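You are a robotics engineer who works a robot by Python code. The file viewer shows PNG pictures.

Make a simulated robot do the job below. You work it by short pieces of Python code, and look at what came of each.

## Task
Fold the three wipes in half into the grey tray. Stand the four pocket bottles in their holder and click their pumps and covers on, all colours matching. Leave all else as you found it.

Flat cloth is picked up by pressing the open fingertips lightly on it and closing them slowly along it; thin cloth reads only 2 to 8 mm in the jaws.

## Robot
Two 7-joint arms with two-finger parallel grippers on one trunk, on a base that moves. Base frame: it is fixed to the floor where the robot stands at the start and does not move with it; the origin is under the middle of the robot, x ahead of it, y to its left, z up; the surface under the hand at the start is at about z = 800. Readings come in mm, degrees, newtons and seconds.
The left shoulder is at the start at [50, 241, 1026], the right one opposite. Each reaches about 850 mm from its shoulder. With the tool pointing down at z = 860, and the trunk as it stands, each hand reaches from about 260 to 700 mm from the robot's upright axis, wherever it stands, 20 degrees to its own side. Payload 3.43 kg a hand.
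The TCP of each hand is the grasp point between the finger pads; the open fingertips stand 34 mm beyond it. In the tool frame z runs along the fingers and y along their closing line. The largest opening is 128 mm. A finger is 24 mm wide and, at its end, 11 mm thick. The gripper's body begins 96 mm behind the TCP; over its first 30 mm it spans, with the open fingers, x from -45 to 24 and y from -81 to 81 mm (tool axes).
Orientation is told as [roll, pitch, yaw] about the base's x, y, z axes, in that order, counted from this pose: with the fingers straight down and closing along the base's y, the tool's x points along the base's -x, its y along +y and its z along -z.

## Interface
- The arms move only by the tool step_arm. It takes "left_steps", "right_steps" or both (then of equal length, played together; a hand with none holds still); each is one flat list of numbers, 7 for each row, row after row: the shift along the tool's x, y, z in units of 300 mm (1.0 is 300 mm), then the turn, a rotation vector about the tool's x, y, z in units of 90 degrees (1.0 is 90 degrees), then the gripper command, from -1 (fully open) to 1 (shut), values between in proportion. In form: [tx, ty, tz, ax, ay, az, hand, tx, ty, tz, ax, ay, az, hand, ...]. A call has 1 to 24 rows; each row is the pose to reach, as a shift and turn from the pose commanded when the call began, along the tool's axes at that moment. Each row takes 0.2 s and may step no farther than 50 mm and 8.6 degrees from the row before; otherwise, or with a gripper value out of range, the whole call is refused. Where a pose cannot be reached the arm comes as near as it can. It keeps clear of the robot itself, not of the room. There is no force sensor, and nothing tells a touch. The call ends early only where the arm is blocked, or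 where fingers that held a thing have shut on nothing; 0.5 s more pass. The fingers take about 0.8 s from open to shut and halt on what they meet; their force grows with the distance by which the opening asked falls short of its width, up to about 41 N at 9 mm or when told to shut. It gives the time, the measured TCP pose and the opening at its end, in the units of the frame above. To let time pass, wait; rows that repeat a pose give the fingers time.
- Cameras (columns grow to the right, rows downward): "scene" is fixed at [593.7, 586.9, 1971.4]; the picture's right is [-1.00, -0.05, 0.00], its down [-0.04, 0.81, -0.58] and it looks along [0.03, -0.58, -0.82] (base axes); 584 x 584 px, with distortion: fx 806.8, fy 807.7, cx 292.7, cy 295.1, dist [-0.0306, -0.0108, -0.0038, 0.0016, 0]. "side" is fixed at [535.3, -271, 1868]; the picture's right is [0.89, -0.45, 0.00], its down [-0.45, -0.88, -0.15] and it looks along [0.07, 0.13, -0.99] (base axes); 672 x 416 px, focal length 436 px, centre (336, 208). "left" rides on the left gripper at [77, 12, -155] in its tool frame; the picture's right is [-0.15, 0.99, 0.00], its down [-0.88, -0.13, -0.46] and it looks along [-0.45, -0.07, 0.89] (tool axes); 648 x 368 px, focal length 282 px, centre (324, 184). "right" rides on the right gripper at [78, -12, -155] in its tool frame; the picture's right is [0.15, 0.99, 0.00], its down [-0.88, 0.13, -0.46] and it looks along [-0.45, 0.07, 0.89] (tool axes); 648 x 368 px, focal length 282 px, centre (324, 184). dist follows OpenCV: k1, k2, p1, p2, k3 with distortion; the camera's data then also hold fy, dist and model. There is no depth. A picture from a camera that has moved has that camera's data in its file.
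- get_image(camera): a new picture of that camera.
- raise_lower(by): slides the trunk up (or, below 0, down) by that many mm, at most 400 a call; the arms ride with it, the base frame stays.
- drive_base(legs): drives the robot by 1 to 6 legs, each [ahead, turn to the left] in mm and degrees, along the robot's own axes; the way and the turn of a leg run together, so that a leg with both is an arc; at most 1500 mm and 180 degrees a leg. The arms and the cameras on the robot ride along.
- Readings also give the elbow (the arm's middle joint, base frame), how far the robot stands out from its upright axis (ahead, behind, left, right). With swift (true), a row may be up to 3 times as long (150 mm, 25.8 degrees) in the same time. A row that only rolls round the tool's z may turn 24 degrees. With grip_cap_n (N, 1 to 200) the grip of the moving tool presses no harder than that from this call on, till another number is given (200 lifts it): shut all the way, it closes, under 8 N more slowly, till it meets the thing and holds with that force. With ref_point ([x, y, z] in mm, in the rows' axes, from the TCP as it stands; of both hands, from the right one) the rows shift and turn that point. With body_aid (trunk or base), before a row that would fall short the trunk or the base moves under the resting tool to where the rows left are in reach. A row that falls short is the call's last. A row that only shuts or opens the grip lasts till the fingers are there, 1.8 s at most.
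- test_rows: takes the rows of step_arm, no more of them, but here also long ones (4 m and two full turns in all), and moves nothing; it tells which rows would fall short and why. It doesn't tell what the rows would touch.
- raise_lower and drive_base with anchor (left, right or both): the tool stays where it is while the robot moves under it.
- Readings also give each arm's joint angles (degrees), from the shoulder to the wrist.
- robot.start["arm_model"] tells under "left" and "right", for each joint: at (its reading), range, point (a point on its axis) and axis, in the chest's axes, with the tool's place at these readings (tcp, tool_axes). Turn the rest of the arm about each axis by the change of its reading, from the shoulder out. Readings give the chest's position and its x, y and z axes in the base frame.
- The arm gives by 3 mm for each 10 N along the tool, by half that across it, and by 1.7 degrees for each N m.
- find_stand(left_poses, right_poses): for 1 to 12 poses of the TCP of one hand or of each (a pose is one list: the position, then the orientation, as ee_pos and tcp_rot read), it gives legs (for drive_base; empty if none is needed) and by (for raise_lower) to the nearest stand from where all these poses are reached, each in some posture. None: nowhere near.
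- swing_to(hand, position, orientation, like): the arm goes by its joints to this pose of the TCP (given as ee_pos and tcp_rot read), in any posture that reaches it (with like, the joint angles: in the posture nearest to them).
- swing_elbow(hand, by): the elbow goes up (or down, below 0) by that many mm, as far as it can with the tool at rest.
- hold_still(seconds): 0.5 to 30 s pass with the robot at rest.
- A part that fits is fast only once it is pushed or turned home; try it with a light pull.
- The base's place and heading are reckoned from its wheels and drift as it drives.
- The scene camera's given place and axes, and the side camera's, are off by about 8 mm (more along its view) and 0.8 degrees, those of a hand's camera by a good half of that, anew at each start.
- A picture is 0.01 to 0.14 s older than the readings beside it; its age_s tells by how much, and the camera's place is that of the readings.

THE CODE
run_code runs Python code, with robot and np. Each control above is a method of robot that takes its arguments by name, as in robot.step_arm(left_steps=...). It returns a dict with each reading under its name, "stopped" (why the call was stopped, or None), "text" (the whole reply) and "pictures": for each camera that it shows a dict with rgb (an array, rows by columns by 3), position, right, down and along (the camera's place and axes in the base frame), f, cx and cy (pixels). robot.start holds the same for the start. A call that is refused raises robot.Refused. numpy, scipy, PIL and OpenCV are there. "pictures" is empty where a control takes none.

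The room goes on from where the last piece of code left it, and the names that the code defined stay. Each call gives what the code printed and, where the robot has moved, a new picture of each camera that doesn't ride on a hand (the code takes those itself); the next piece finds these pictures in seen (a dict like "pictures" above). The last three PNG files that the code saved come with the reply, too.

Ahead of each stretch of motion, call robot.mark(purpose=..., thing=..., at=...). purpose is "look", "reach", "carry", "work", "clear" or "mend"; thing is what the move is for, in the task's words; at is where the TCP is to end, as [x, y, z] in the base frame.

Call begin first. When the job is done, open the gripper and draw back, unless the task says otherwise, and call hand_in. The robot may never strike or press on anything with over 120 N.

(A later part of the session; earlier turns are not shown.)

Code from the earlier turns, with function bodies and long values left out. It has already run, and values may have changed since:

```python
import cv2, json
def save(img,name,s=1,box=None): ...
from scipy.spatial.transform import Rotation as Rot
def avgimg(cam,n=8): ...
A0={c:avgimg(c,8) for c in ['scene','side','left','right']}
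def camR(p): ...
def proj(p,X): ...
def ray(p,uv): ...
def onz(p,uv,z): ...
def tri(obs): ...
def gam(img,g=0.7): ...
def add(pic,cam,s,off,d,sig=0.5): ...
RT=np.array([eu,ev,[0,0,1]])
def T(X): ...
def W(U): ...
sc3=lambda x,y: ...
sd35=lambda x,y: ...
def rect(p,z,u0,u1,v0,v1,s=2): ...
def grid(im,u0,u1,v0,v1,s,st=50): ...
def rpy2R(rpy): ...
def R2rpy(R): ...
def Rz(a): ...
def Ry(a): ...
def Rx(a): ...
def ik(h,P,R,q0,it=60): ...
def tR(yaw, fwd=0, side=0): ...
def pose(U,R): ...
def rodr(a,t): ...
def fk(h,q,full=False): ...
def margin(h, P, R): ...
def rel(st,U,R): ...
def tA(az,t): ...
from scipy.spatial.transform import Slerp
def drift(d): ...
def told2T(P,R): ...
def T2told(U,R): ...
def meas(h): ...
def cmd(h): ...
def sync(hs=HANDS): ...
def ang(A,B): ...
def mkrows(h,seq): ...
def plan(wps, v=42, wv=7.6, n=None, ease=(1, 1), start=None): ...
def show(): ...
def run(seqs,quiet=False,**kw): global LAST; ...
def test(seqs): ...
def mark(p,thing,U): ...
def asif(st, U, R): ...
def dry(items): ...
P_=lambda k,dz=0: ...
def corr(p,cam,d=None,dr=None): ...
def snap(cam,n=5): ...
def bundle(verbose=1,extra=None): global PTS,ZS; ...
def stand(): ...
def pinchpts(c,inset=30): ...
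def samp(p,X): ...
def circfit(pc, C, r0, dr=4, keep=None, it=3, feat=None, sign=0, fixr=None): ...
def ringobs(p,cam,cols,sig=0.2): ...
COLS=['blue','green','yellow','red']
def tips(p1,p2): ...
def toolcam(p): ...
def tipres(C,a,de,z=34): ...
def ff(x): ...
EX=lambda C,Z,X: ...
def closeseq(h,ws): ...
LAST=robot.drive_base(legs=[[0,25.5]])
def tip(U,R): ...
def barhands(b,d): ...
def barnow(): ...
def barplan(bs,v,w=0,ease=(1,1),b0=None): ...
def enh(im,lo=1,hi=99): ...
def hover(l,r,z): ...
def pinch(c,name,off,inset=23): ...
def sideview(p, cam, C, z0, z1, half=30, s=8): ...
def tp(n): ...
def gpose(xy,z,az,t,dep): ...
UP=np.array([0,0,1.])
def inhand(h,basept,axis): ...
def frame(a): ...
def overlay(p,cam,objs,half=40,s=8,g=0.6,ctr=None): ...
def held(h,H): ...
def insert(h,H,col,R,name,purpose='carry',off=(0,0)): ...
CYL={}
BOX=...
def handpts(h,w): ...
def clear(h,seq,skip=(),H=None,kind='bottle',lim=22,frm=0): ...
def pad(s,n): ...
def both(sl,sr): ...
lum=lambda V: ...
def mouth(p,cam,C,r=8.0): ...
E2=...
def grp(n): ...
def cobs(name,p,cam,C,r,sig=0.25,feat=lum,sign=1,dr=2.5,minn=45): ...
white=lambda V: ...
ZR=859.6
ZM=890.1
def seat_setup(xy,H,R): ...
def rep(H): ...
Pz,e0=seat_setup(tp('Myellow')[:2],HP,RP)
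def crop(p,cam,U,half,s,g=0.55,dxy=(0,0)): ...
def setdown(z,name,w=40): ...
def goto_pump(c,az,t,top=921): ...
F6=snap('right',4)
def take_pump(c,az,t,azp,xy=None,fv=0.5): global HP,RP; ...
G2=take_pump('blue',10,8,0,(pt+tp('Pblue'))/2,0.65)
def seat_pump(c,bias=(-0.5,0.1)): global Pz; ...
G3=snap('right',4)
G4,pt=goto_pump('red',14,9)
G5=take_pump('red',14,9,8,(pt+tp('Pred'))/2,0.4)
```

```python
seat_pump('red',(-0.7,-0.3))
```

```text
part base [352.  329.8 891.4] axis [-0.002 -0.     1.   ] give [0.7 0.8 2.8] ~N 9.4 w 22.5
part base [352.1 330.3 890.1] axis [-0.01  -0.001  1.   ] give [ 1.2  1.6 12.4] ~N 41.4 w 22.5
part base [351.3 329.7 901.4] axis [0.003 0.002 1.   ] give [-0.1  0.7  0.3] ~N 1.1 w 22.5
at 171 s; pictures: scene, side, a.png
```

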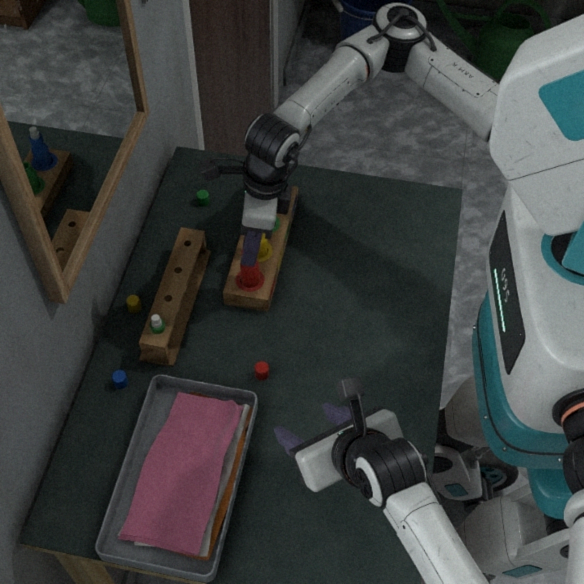

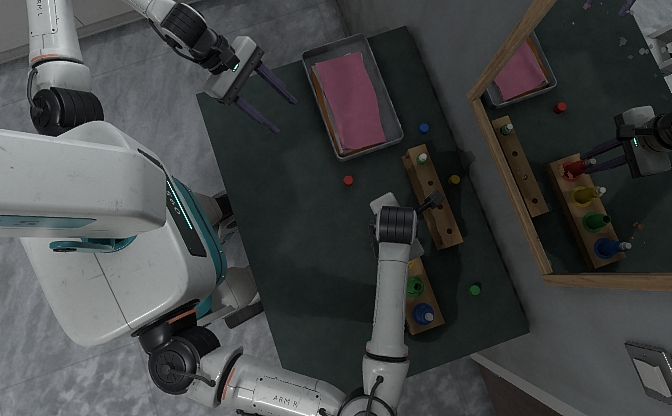

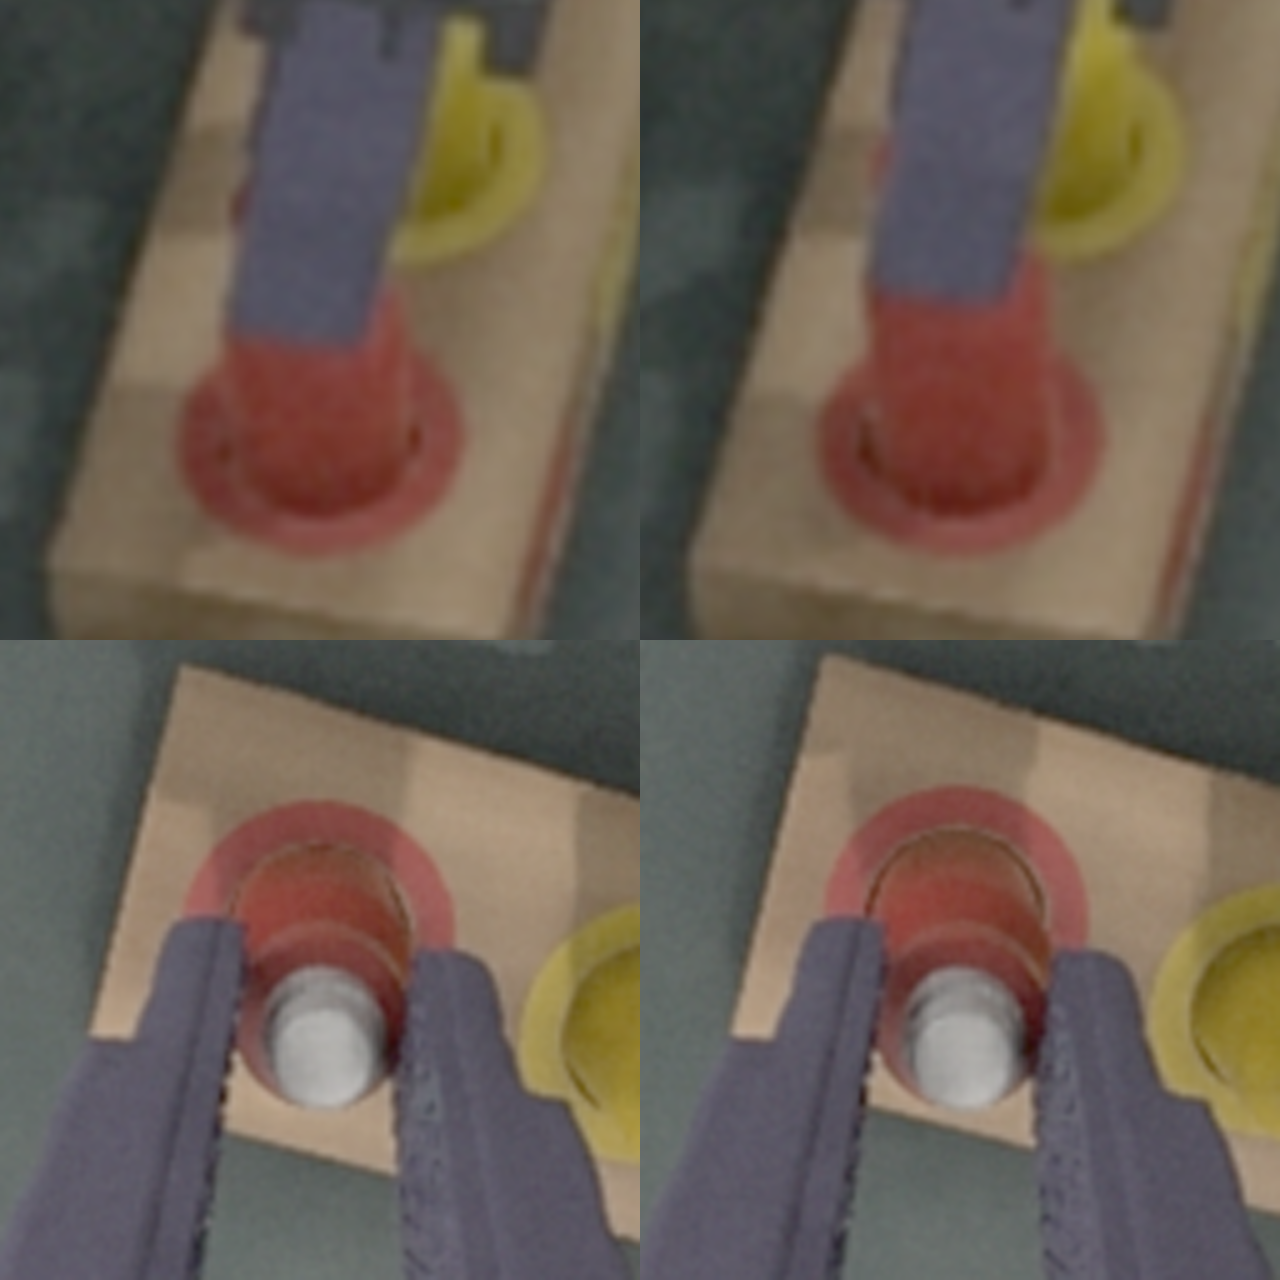

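```python
setdown(ZM+0.7,'red pump'); G6=snap('right',4)
CYL['Tred']=(*tp('Hred')[:2],12.3,891,921)
G7,pt=goto_pump('green',20,11)
assert np.linalg.norm((pt-tp('Pgreen'))[:2])<1.2
G8=take_pump('green',20,11,3,(pt+tp('Pgreen'))/2,0.8)
```

```text
right 11 rows; near: {'Byellow': (18.3, 0), 'Bred': (6.4, 0), 'Tyellow': (15.6, 0), 'Tred': (7.4, 0)}
every row is in reach
left U [184.7 660.5 984.9] err [-0.4  0.3 -0.1] [ 0.1 -0.1 -0.1] w 64.6 q [118.6, 70.5, -113.0, 136.6, -84.7, 44.3, 5.8]
right U [465.  472.  945.8] err [ 0.1  0.8 -0.2] [-0.1  0.2 -0.1] w 42.6 q [98.1, 13.7, -95.5, 55.8, -87.3, 82.4, 32.1]
t 175.1 chest [189.3, -40.3, 1126.2]
pump top [473.6 473.2 889.3] 6.61 81 model [473.5 473.1 889.3]
right 7 rows; near: {'Pgreen': (7.6, 2), 'rack': (1.1, 6)}
w 22.8
(array([-1.44045953,  0.        , 36.65346992]), array([ 0.18872199,  0.00271963, -0.98202679]))
right 17 rows; near: {'Bgreen': (13.1, 16)}
every row is in reach
part base [352.6 198.3 957.2] axis [0.002 0.002 1.   ] give [-0.1 -0.1  0.1] ~N 0.5 w 22.3
green [-0.2  0.2  0. ] (np.float64(7.44), np.float64(0.29), 51)
at 181 s; pictures: scene, side, a.png, b.png
```

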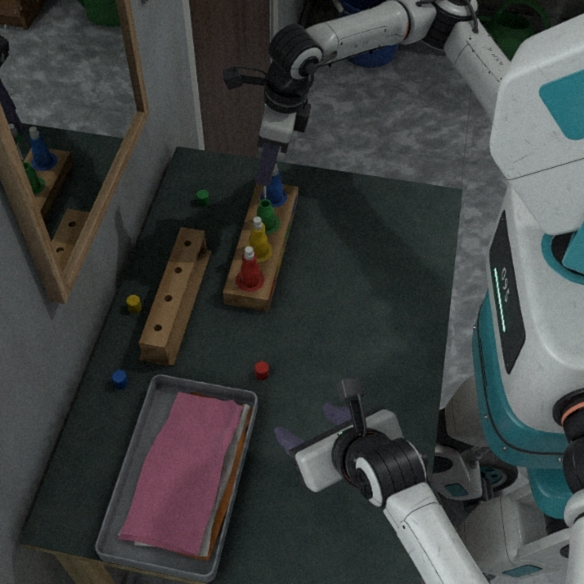

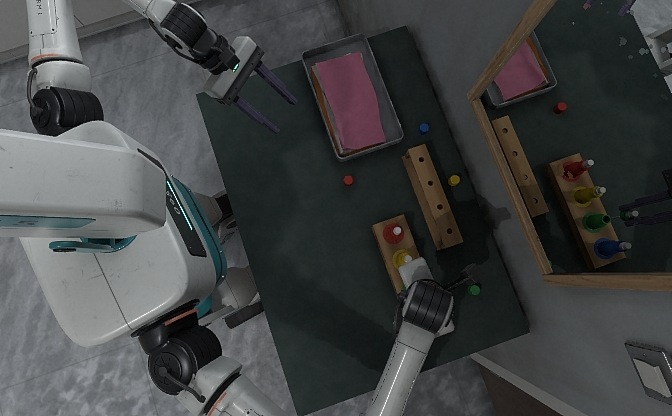

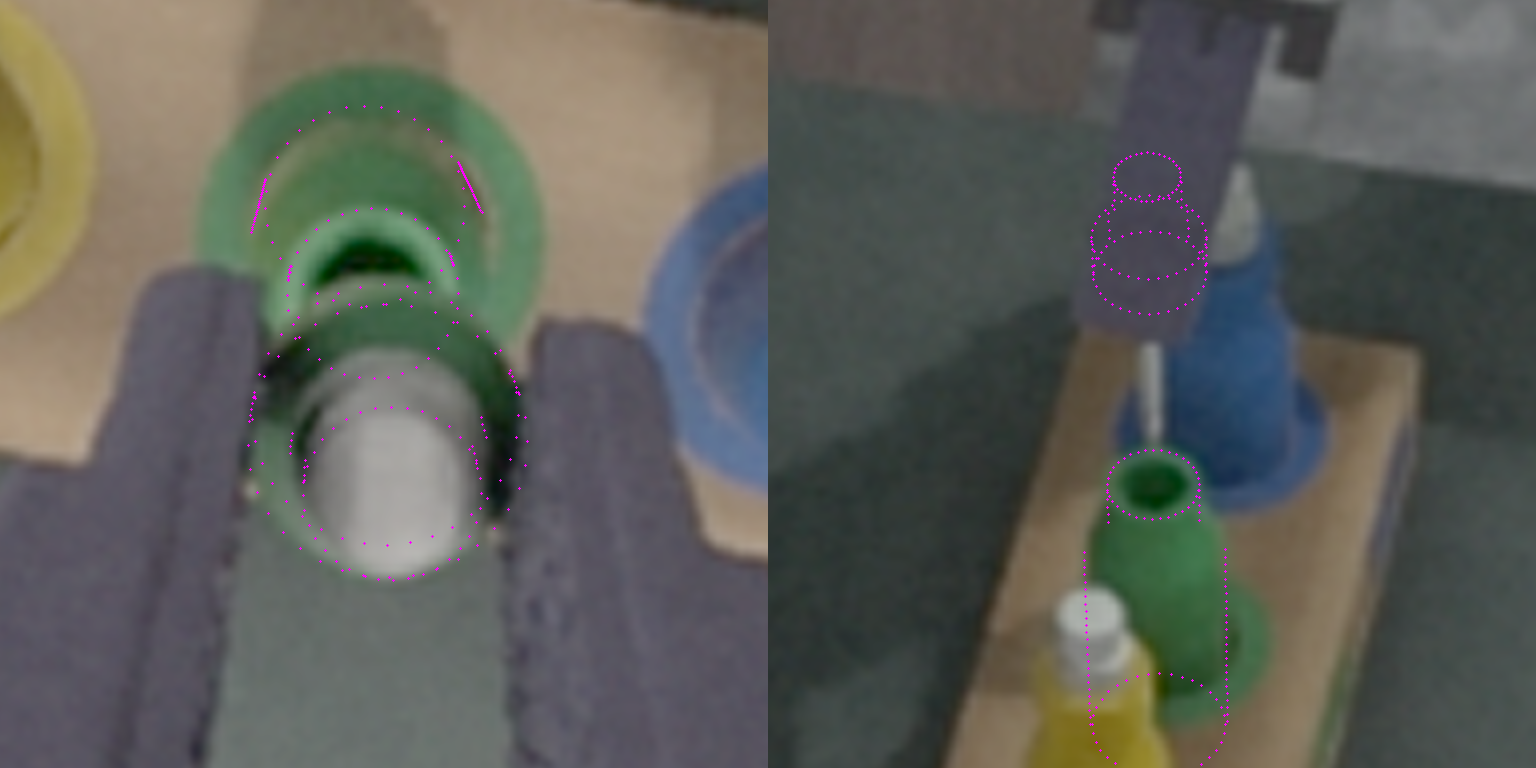

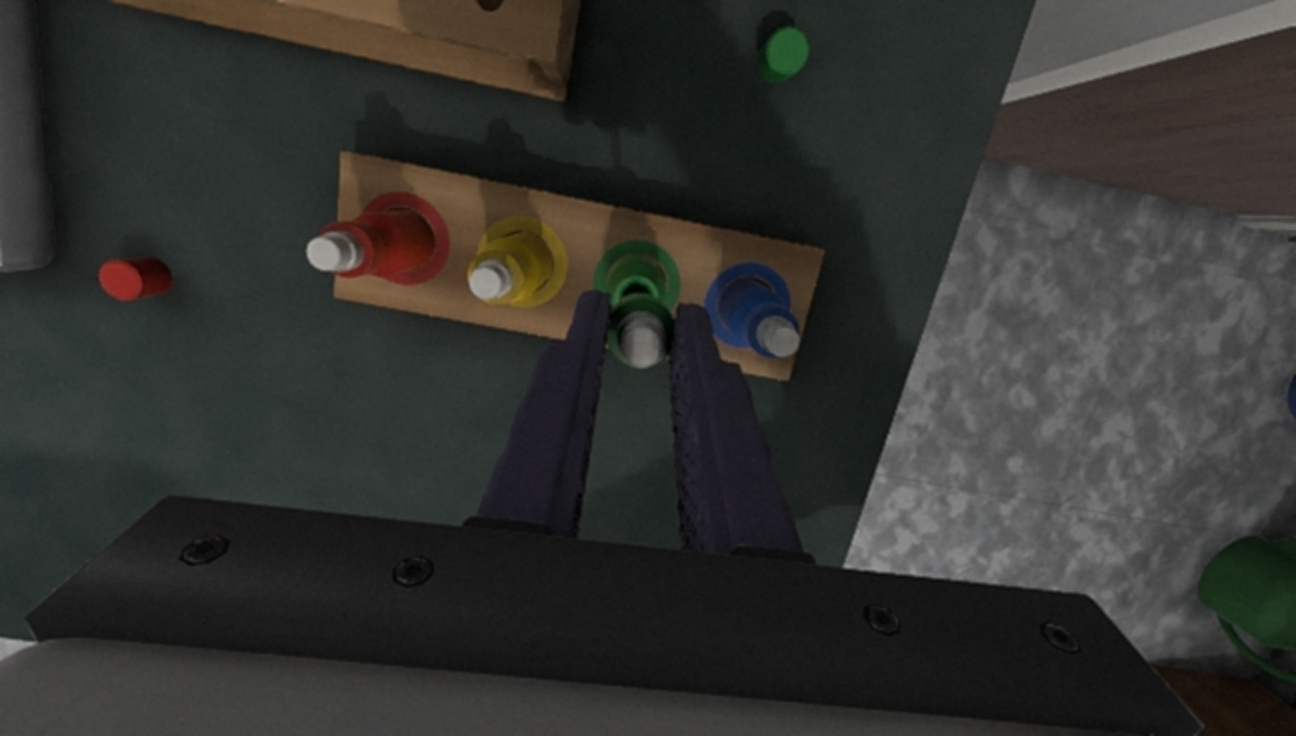

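```python
seat_pump('green',(-0.8,-0.4))
```

```text
part base [352.5 198.9 891.4] axis [-0.009  0.001  1.   ] give [0.3 0.8 2.7] ~N 9.1 w 22.3
part base [352.9 199.3 889.9] axis [-0.022 -0.001  1.   ] give [ 0.9  1.4 12.1] ~N 40.5 w 22.3
part base [352.1 198.6 901.3] axis [-0.002  0.     1.   ] give [-0.1  0.4  0.2] ~N 0.8 w 22.3
at 186 s; pictures: scene, side, a.png
```

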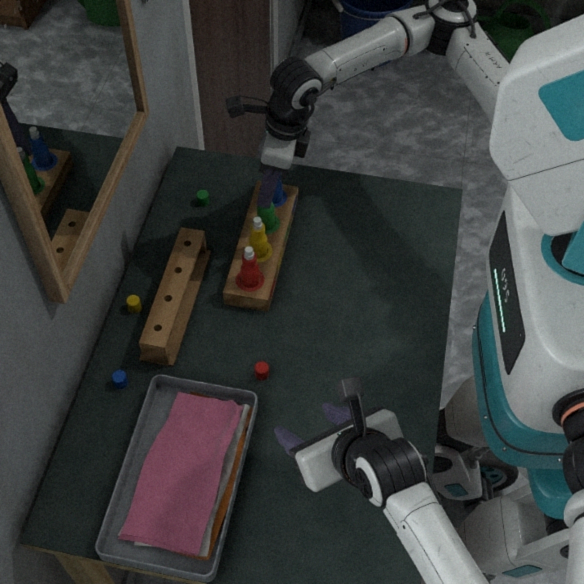

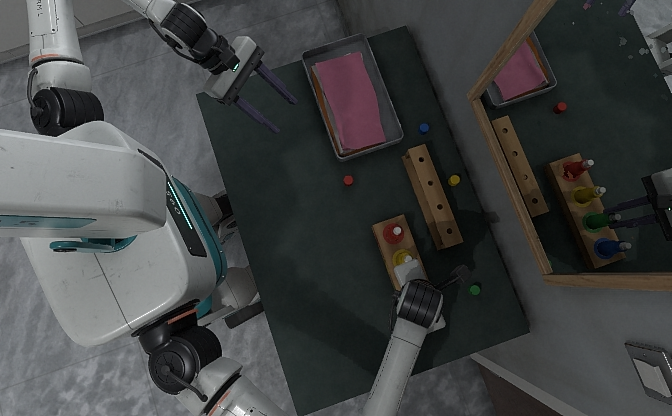

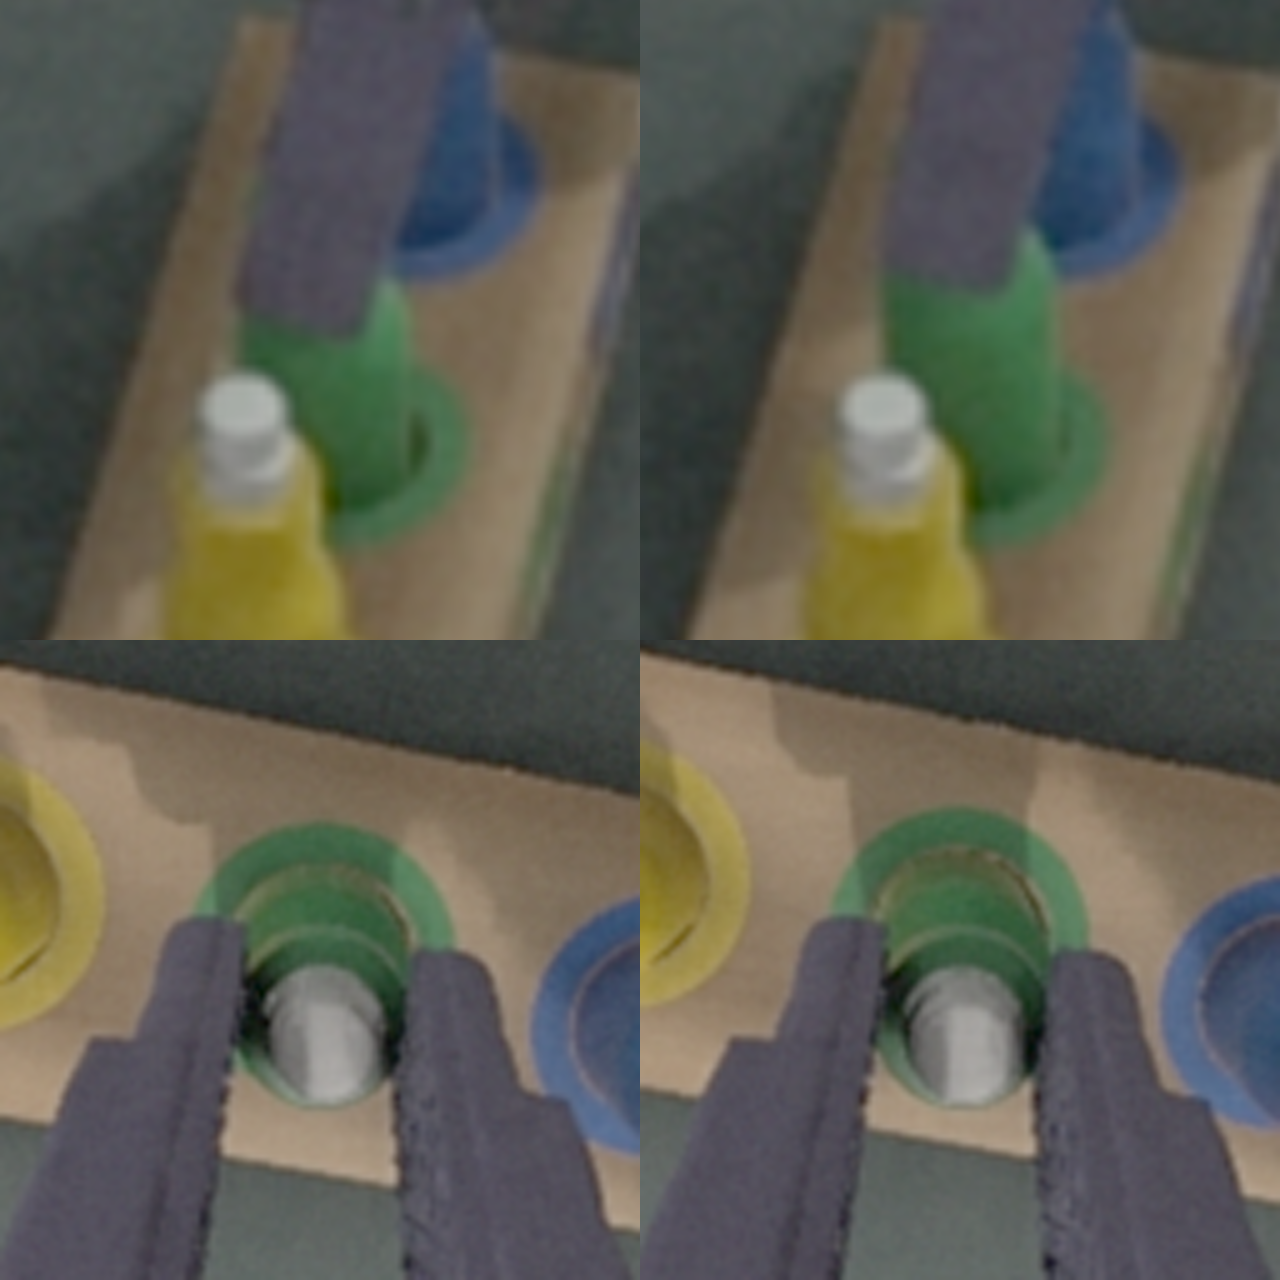

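```python
def uzray(p,cam,uvs):
    pc=corr(p,cam); o=T(pc['position']); d=ray(pc,uvs)@RT.T; return o[[0,2]],(d[:,0]/d[:,2])
o1,k1=uzray(E2['right'],'right',np.array([(570,82),(1296,325)])/2); o2,k2=uzray(A0['scene'],'scene',np.array([(152,870),(530,0)])/5+[40,120]); o3,k3=uzray(A0['side'],'side',np.array([(865,0),(1280,985)])/6+[330,110])
print(o1,k1,o2,k2,o3,k3)
for o,k in((o2,k2),(o3,k3)):
    z=(o[0]-k.mean()*o[1]-o1[0]+k1.mean()*o1[1])/(k1.mean()-k.mean()); print('edge u,z',o1[0]+k1.mean()*(z-o1[1]),z)
for k in COLS:
    for p in (G8['right'],G5['right'],G2['right']):
        if k=='green' or (k=='red' and p is not G8['right']) or (k=='blue' and p is G2['right']): continue
        Cc,r_,e,n=circfit(corr(p,'right'),W(np.r_[tp('M'+k)[:2],920.6]),6.7,2.5,feat=white,sign=-1); print(k,T(Cc).round(1),round(r_,2),n)
```

```text
[ 500.22234498 1119.76780059] [-0.63104261 -0.6262748 ] [ 129.4581647  1967.25741006] [-0.45922945 -0.46060551] [ 198.82209192 1873.03348134] [-0.43397236 -0.43477174]
edge u,z 571.049698875519 1007.1035627383427
edge u,z 583.6954026086885 986.9881907134476
blue [350.5 132.7 920.6] 6.85 64
blue [350.4 132.6 920.6] 6.97 63
yellow [351.6 263.9 920.6] 6.53 87
yellow [351.6 263.3 920.6] 6.5 88
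yellow [351.6 263.7 920.6] 6.6 90
red [351.1 329.9 920.6] 6.65 81
at 186 s; pictures: none, as the robot has not moved
```

```python
BOX['mirror']=(570,600,-200,545,985,1800)
setdown(ZM+0.6,'green pump'); H0=snap('right',5)
CYL['Tgreen']=(*tp('Hgreen')[:2],12.3,891,921)
ZG=811.0; DEP=29.5
chroma=lambda V:V.max(2)-V.min(2)
def goto_cover(c,az,t,via=None,hov=50,w=42):
    Ur,Rr_=cmd('right'); g=gpose(tp('C'+c),ZG,az,t,DEP); zt=926+34+20
    mid=np.r_[Ur[:2]*.35+g[0][:2]*.65,zt-12] if via is None else np.array(via,float)
    s=plan({'right':[(np.r_[Ur[:2],zt-6],Rr_,40),(np.r_[Ur[:2]*.6+mid[:2]*.4,zt+4],Slerp([0,1],Rot.from_matrix([Rr_,g[1]]))(.45).as_matrix(),w),(mid,g[1],w),(g[0]+[-1,0,hov],g[1],w)]},v=[20,32,36,26])
    nb=clear('right',s['right']); rr=test(s); assert 'every row' in rr['text'] and all(v[0]>12 for v in nb.values() if v[1]>3)
    mark('reach',c+' cover',s['right'][-1][0]); run(s,True)
    p=snap('right',6); Cc,r_,e,n=circfit(corr(p,'right'),PTS['C'+c],11.6,2); print('cover top',T(Cc).round(1),round(r_,2),n,'model',tp('C'+c).round(1))
    return p,T(Cc)
H1,ct=goto_cover('green',-5,12)
save(H1['rgb'],'a.png',2); save(overlay(H1,'right',[('cover',np.r_[tp('Cgreen')[:2],799.4],UP)],40,10,0.55),'b.png')
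```

```text
right 11 rows; near: {'Bblue': (19.9, 0), 'Bgreen': (5.8, 0), 'Byellow': (19.3, 0), 'Tyellow': (16.3, 0), 'Tblue': (17.0, 0), 'Tgreen': (7.3, 1), 'mirror': (21.7, 10)}
every row is in reach
cover top [489.  140.9 823.1] 11.54 75 model [488.9 141.1 823.1]
at 189 s; pictures: scene, side, a.png, b.png
```

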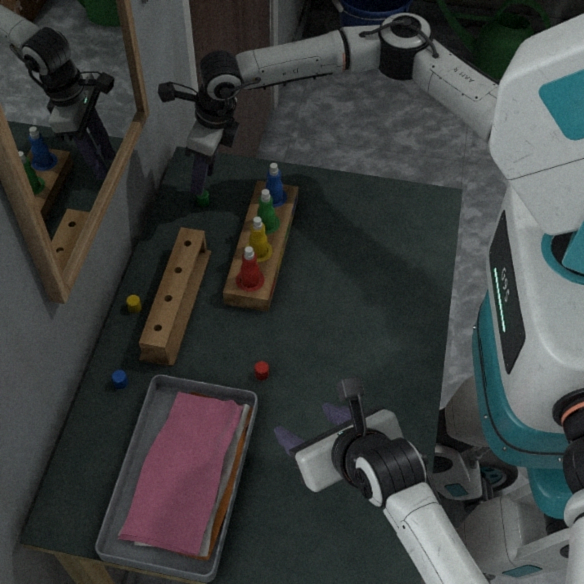

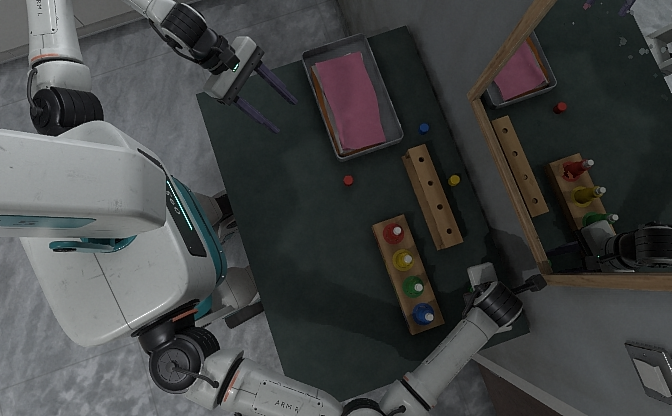

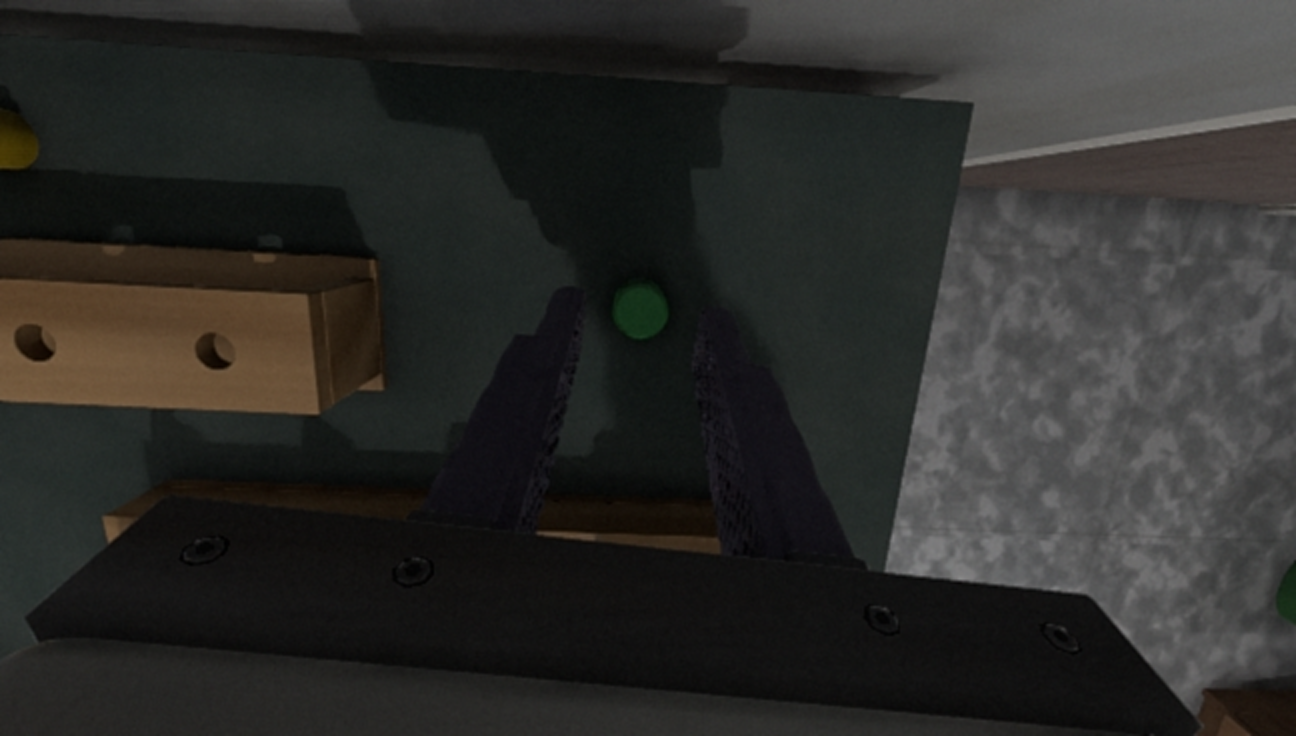

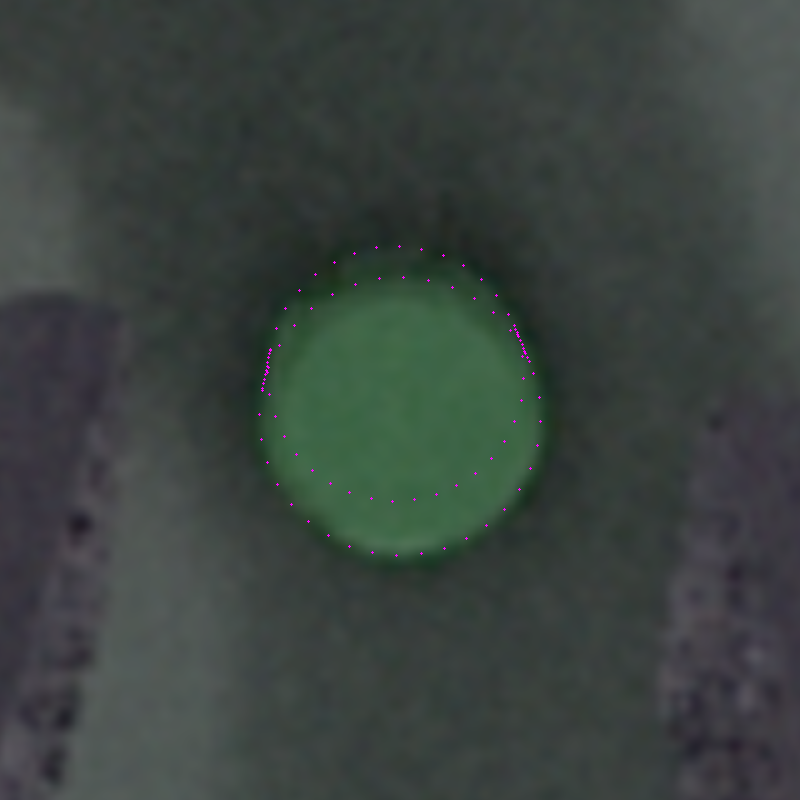

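```python
ZT=920.6; TOP={}
def topfit(p,cam,k,guess=None):
    Cc,r_,e,n=circfit(corr(p,cam),W(np.r_[(tp('M'+k)[:2] if guess is None else guess),ZT]),6.7,2.2,feat=white,sign=-1); return T(Cc)[:2].round(2),round(float(r_),2),n
sc=snap('scene',8); sd=snap('side',8)
for k,p in dict(green=H0,yellow=F6,blue=G3,red=G6).items():
    print(k,topfit(p,'right',k),topfit(H0,'right',k),topfit(sc,'scene',k),topfit(sd,'side',k))
TOP['green']=topfit(H0,'right','green')[0]
def take_cover(c,az,t,azp,xy,via=(),zg=None,dep=None,w=40):
    global HP,RP
    xy=np.array(xy[:2]); g=gpose(xy,zg or ZG,az,t,dep or DEP); g=(g[0]-np.r_[0.1,0.4,0],g[1])
    s=plan({'right':[(g[0]+10*UP,g[1],w),(*g,w)]},v=[16,7])['right']; s.append((*g,0))
    nb=clear('right',s,lim=15); assert all(v[0]>2.5 for v in nb.values())
    mark('reach',c+' cover',g[0]); run({'right':s},True); print('w',LAST['right_width'])
    assert 19<LAST['right_width']<26
    HP=inhand('right',np.r_[xy,799.4],UP); HP[0][1]=0; print(HP)
    RP=tA(azp,t); U=np.r_[TOP[c],ZT+16]-RP@HP[0]
    wp=[(g[0]+[-3,0,75],g[1],0)]+[(np.r_[p_[:2],U[2]+p_[2]],Slerp([0,1],Rot.from_matrix([g[1],RP]))((i+1)/(len(via)+.5)).as_matrix(),0) for i,p_ in enumerate(via)]+[(U,RP,0)]
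    s=plan({'right':wp},v=[22]+[34]*len(via)+[24])
    CYL.pop('C'+c); nb=clear('right',s['right'],(),HP,'cover',frm=4); rr=test(s)
    assert 'every row' in rr['text'] and all(v[0]>12 for v in nb.values())
    mark('carry',c+' cover',U); run(s,True); rep(HP)
    F={k:snap(k,6) for k in ('scene','right')}
    for k in COLS:
        if 'K'+k not in CYL and k!=c: print(k,topfit(F['right'],'right',k))
    ob=[('cover',*held('right',HP)),('pump',np.r_[TOP[c],891.4],UP)]
    save(np.hstack([overlay(F['right'],'right',ob,48,8,0.5,held('right',HP)[0]-5*UP),overlay(F['scene'],'scene',ob,32,12,0.6,held('right',HP)[0]-15*UP)]),'a.png'); save(F['right']['rgb'],'b.png',2)
    return F
H2=take_cover('green',-5,12,0,(ct+tp('Cgreen'))/2,via=[(430,172,8)])
```

```text
green (array([351.33, 198.82]), 6.37, 69) (array([351.33, 198.82]), 6.37, 69) (array([351.68, 198.65]), 6.87, 78) (array([350.07, 199.69]), 8.31, 90)
yellow (array([351.64, 264.05]), 6.31, 63) (array([351.45, 263.85]), 6.51, 83) (array([351.85, 263.77]), 6.55, 90) (array([349.95, 264.01]), 8.41, 90)
blue (array([350.74, 132.48]), 5.99, 58) (array([350.39, 132.51]), 6.74, 54) (array([351.03, 132.67]), 6.66, 90) (array([349.44, 134.04]), 8.04, 71)
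red (array([351.28, 330.02]), 6.35, 77) (array([350.87, 329.92]), 6.66, 76) (array([351.34, 330.31]), 6.66, 90) (array([349.6 , 329.44]), 8.47, 90)
right 7 rows; near: {'Cgreen': (7.5, 5), 'table': (5.1, 5)}
w 21.4
(array([-2.52868117,  0.        , 41.04974235]), array([ 0.20728421, -0.0004846 , -0.97828065]))
right 12 rows; near: {'Tgreen': (15.6, 11)}
every row is in reach
part base [351.4 199.1 936.5] axis [-0.002  0.003  1.   ] give [ 0.1  0.4 -0.1] ~N -0.3 w 21.4
blue (array([350.47, 132.54]), 6.75, 59)
yellow (array([351.6 , 263.64]), 6.57, 81)
red (array([351.18, 329.73]), 6.63, 85)
at 194 s; pictures: scene, side, a.png, b.png
```

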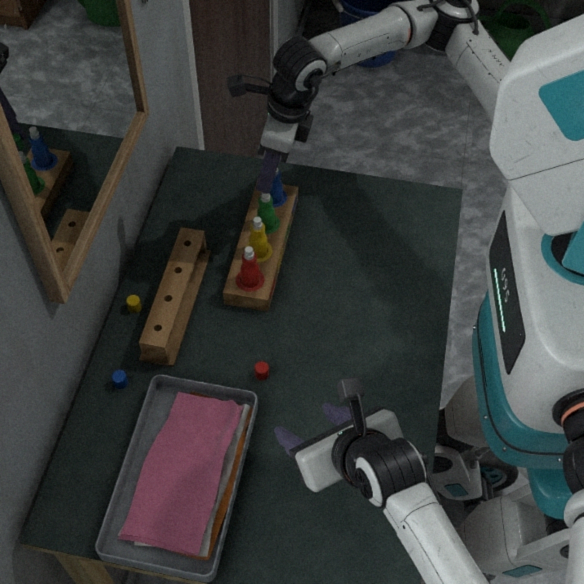

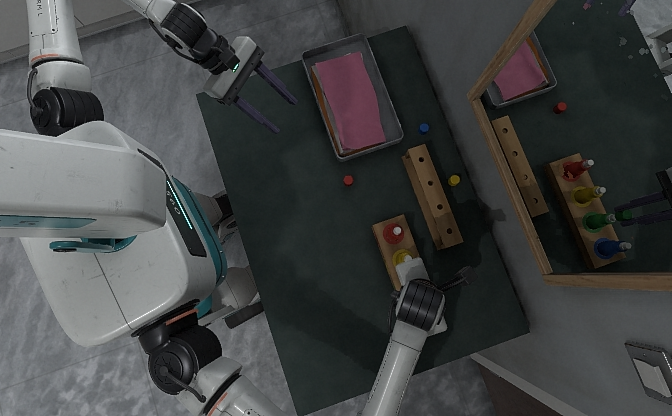

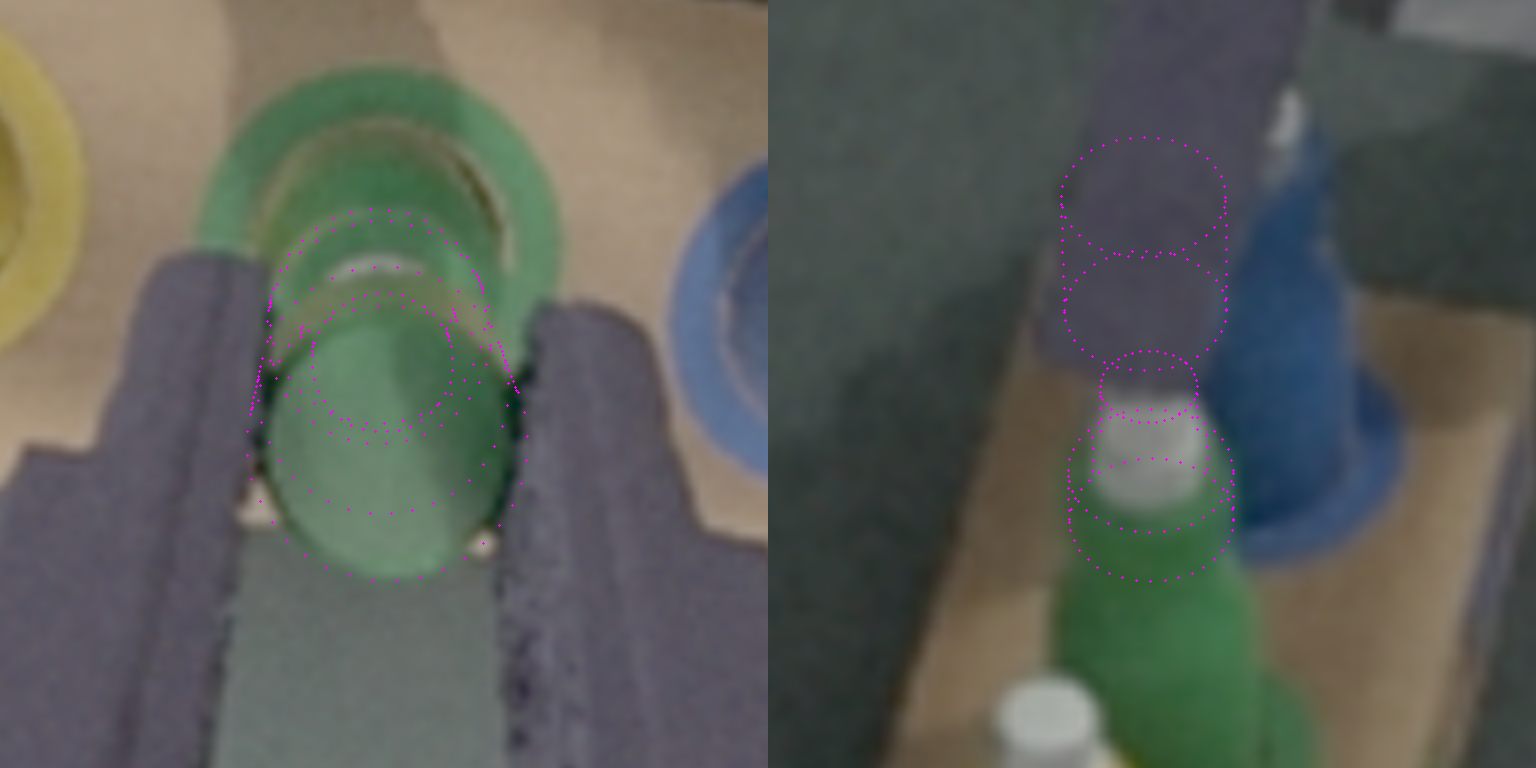

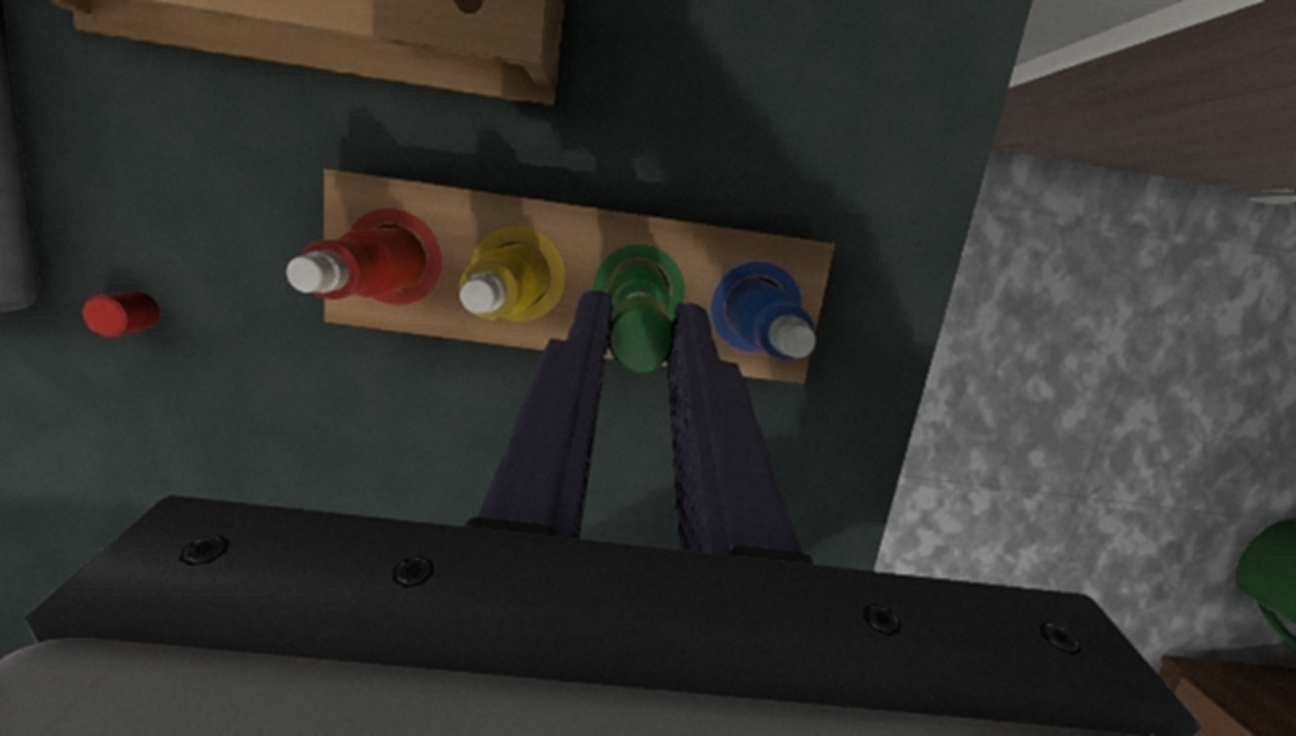

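```python
Pz,e0=seat_setup(TOP['green']+[-0.2,-0.1],HP,RP)
mark('work','green cover',Pz(902))
run({'right':[(Pz(z),RP,0) for z in(932,926,921.5,918,915)]},True); B,e=rep(HP)
if e[2]<1.5:
    run({'right':[(Pz(z),RP,0) for z in(912,909,906)]},True); B,e=rep(HP)
if e[2]<1.5:
    run({'right':[(Pz(z),RP,0) for z in(903.5,901.5,900)]},True); B,e=rep(HP)
H3={k:snap(k,5) for k in('scene','right')}
ob=[('cover',*held('right',HP)),('pump',np.r_[TOP['green'],891.4],UP)]
save(np.hstack([overlay(H3['right'],'right',ob,48,8,0.5,held('right',HP)[0]-5*UP),overlay(H3['scene'],'scene',ob,32,12,0.6,held('right',HP)[0]-15*UP)]),'a.png')
```

```text
part base [351.6 198.6 914.5] axis [-0.     0.003  1.   ] give [ 0.6  0.4 -0.5] ~N -1.6 w 21.4
part base [351.4 199.2 905.9] axis [-0.     0.003  1.   ] give [ 0.4  1.  -0.1] ~N -0.3 w 21.4
part base [351.9 199.  902.9] axis [-0.005  0.002  1.   ] give [0.6 0.8 2.9] ~N 9.7 w 21.4
at 197 s; pictures: scene, side, a.png
```

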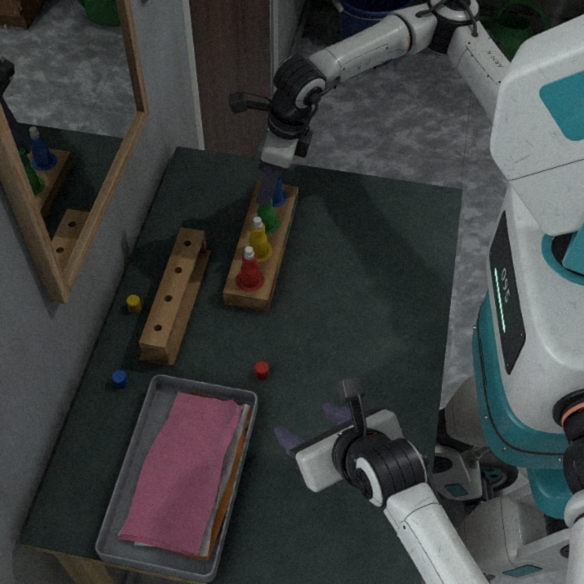

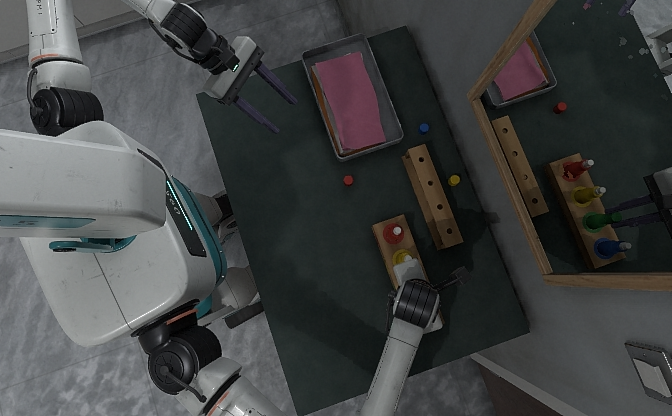

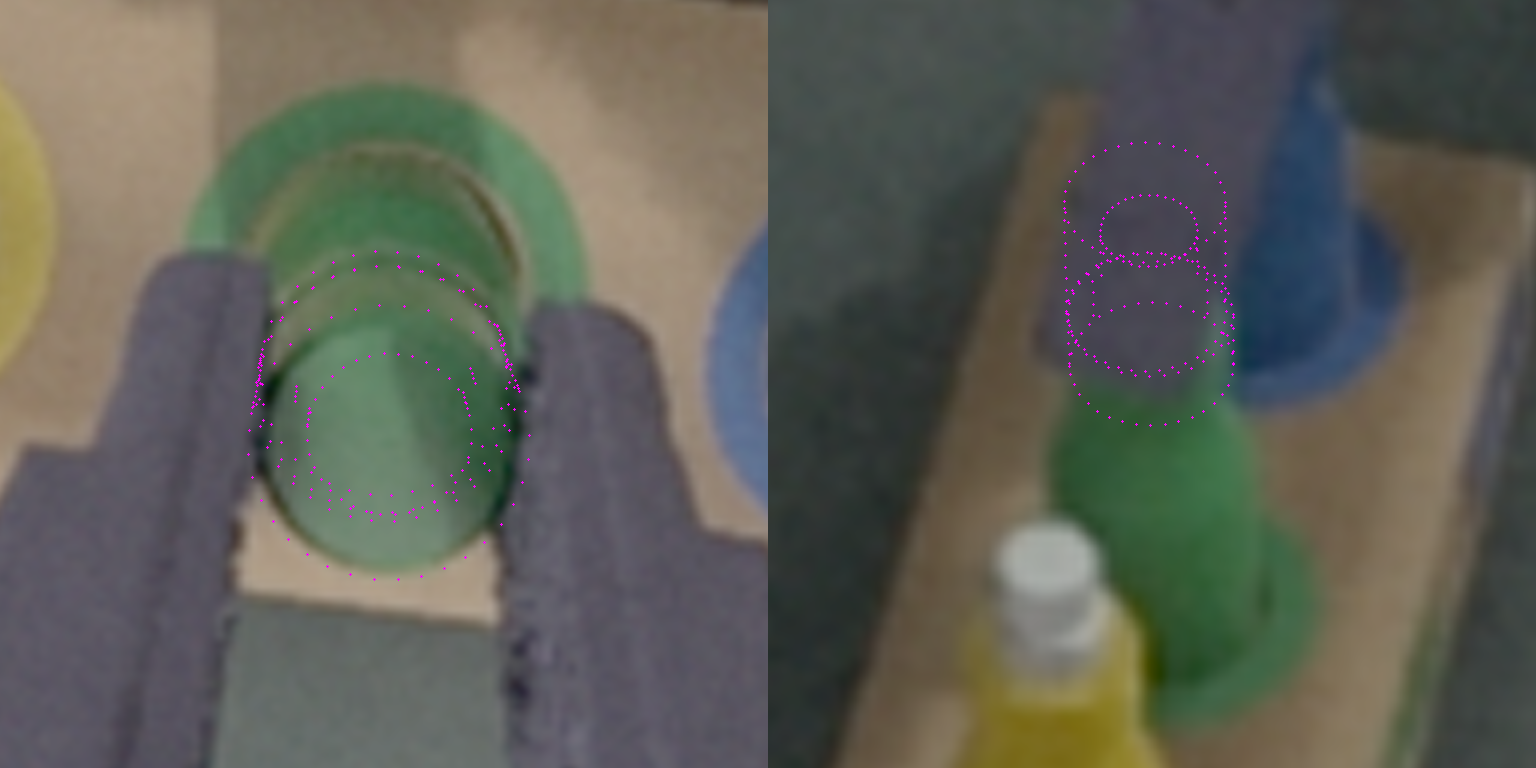

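```python
ZC=902.0
def press_cover(c,k=0.07):
    lat=lambda z:np.array([-k,-0.03,0])*max(0,ZC+1-z)
    mark('work',c+' cover',Pz(ZC))
    run({'right':[(Pz(z)+lat(z),RP,0) for z in(ZC-5,ZC-8,ZC-10.5,ZC-12)]},True); rep(HP)
    Fa={k_:snap(k_,5) for k_ in('scene','right')}
    run({'right':[(Pz(z)+lat(z),RP,0) for z in(ZC-7,ZC-1,ZC+5,ZC+9.5,ZC+11)]},True); rep(HP)
    Fb={k_:snap(k_,5) for k_ in('scene','right')}
    Uc=np.r_[TOP[c],880]
    save(np.vstack([np.hstack([crop(F['scene'],'scene',Uc,32,10) for F in(Fa,Fb)]),np.hstack([cv2.resize(gam(F['right']['rgb'],.55)[100:228,256:384],None,fx=5,fy=5,interpolation=cv2.INTER_CUBIC) for F in(Fa,Fb)])]),'a.png')
press_cover('green')
```

```text
part base [351.8 199.5 901.5] axis [-0.017 -0.     1.   ] give [ 1.   1.6 11.4] ~N 38.1 w 21.4
part base [351.3 198.4 913.5] axis [-0.002  0.003  1.   ] give [0.2 0.2 0.5] ~N 1.7 w 21.4
at 200 s; pictures: scene, side, a.png
```

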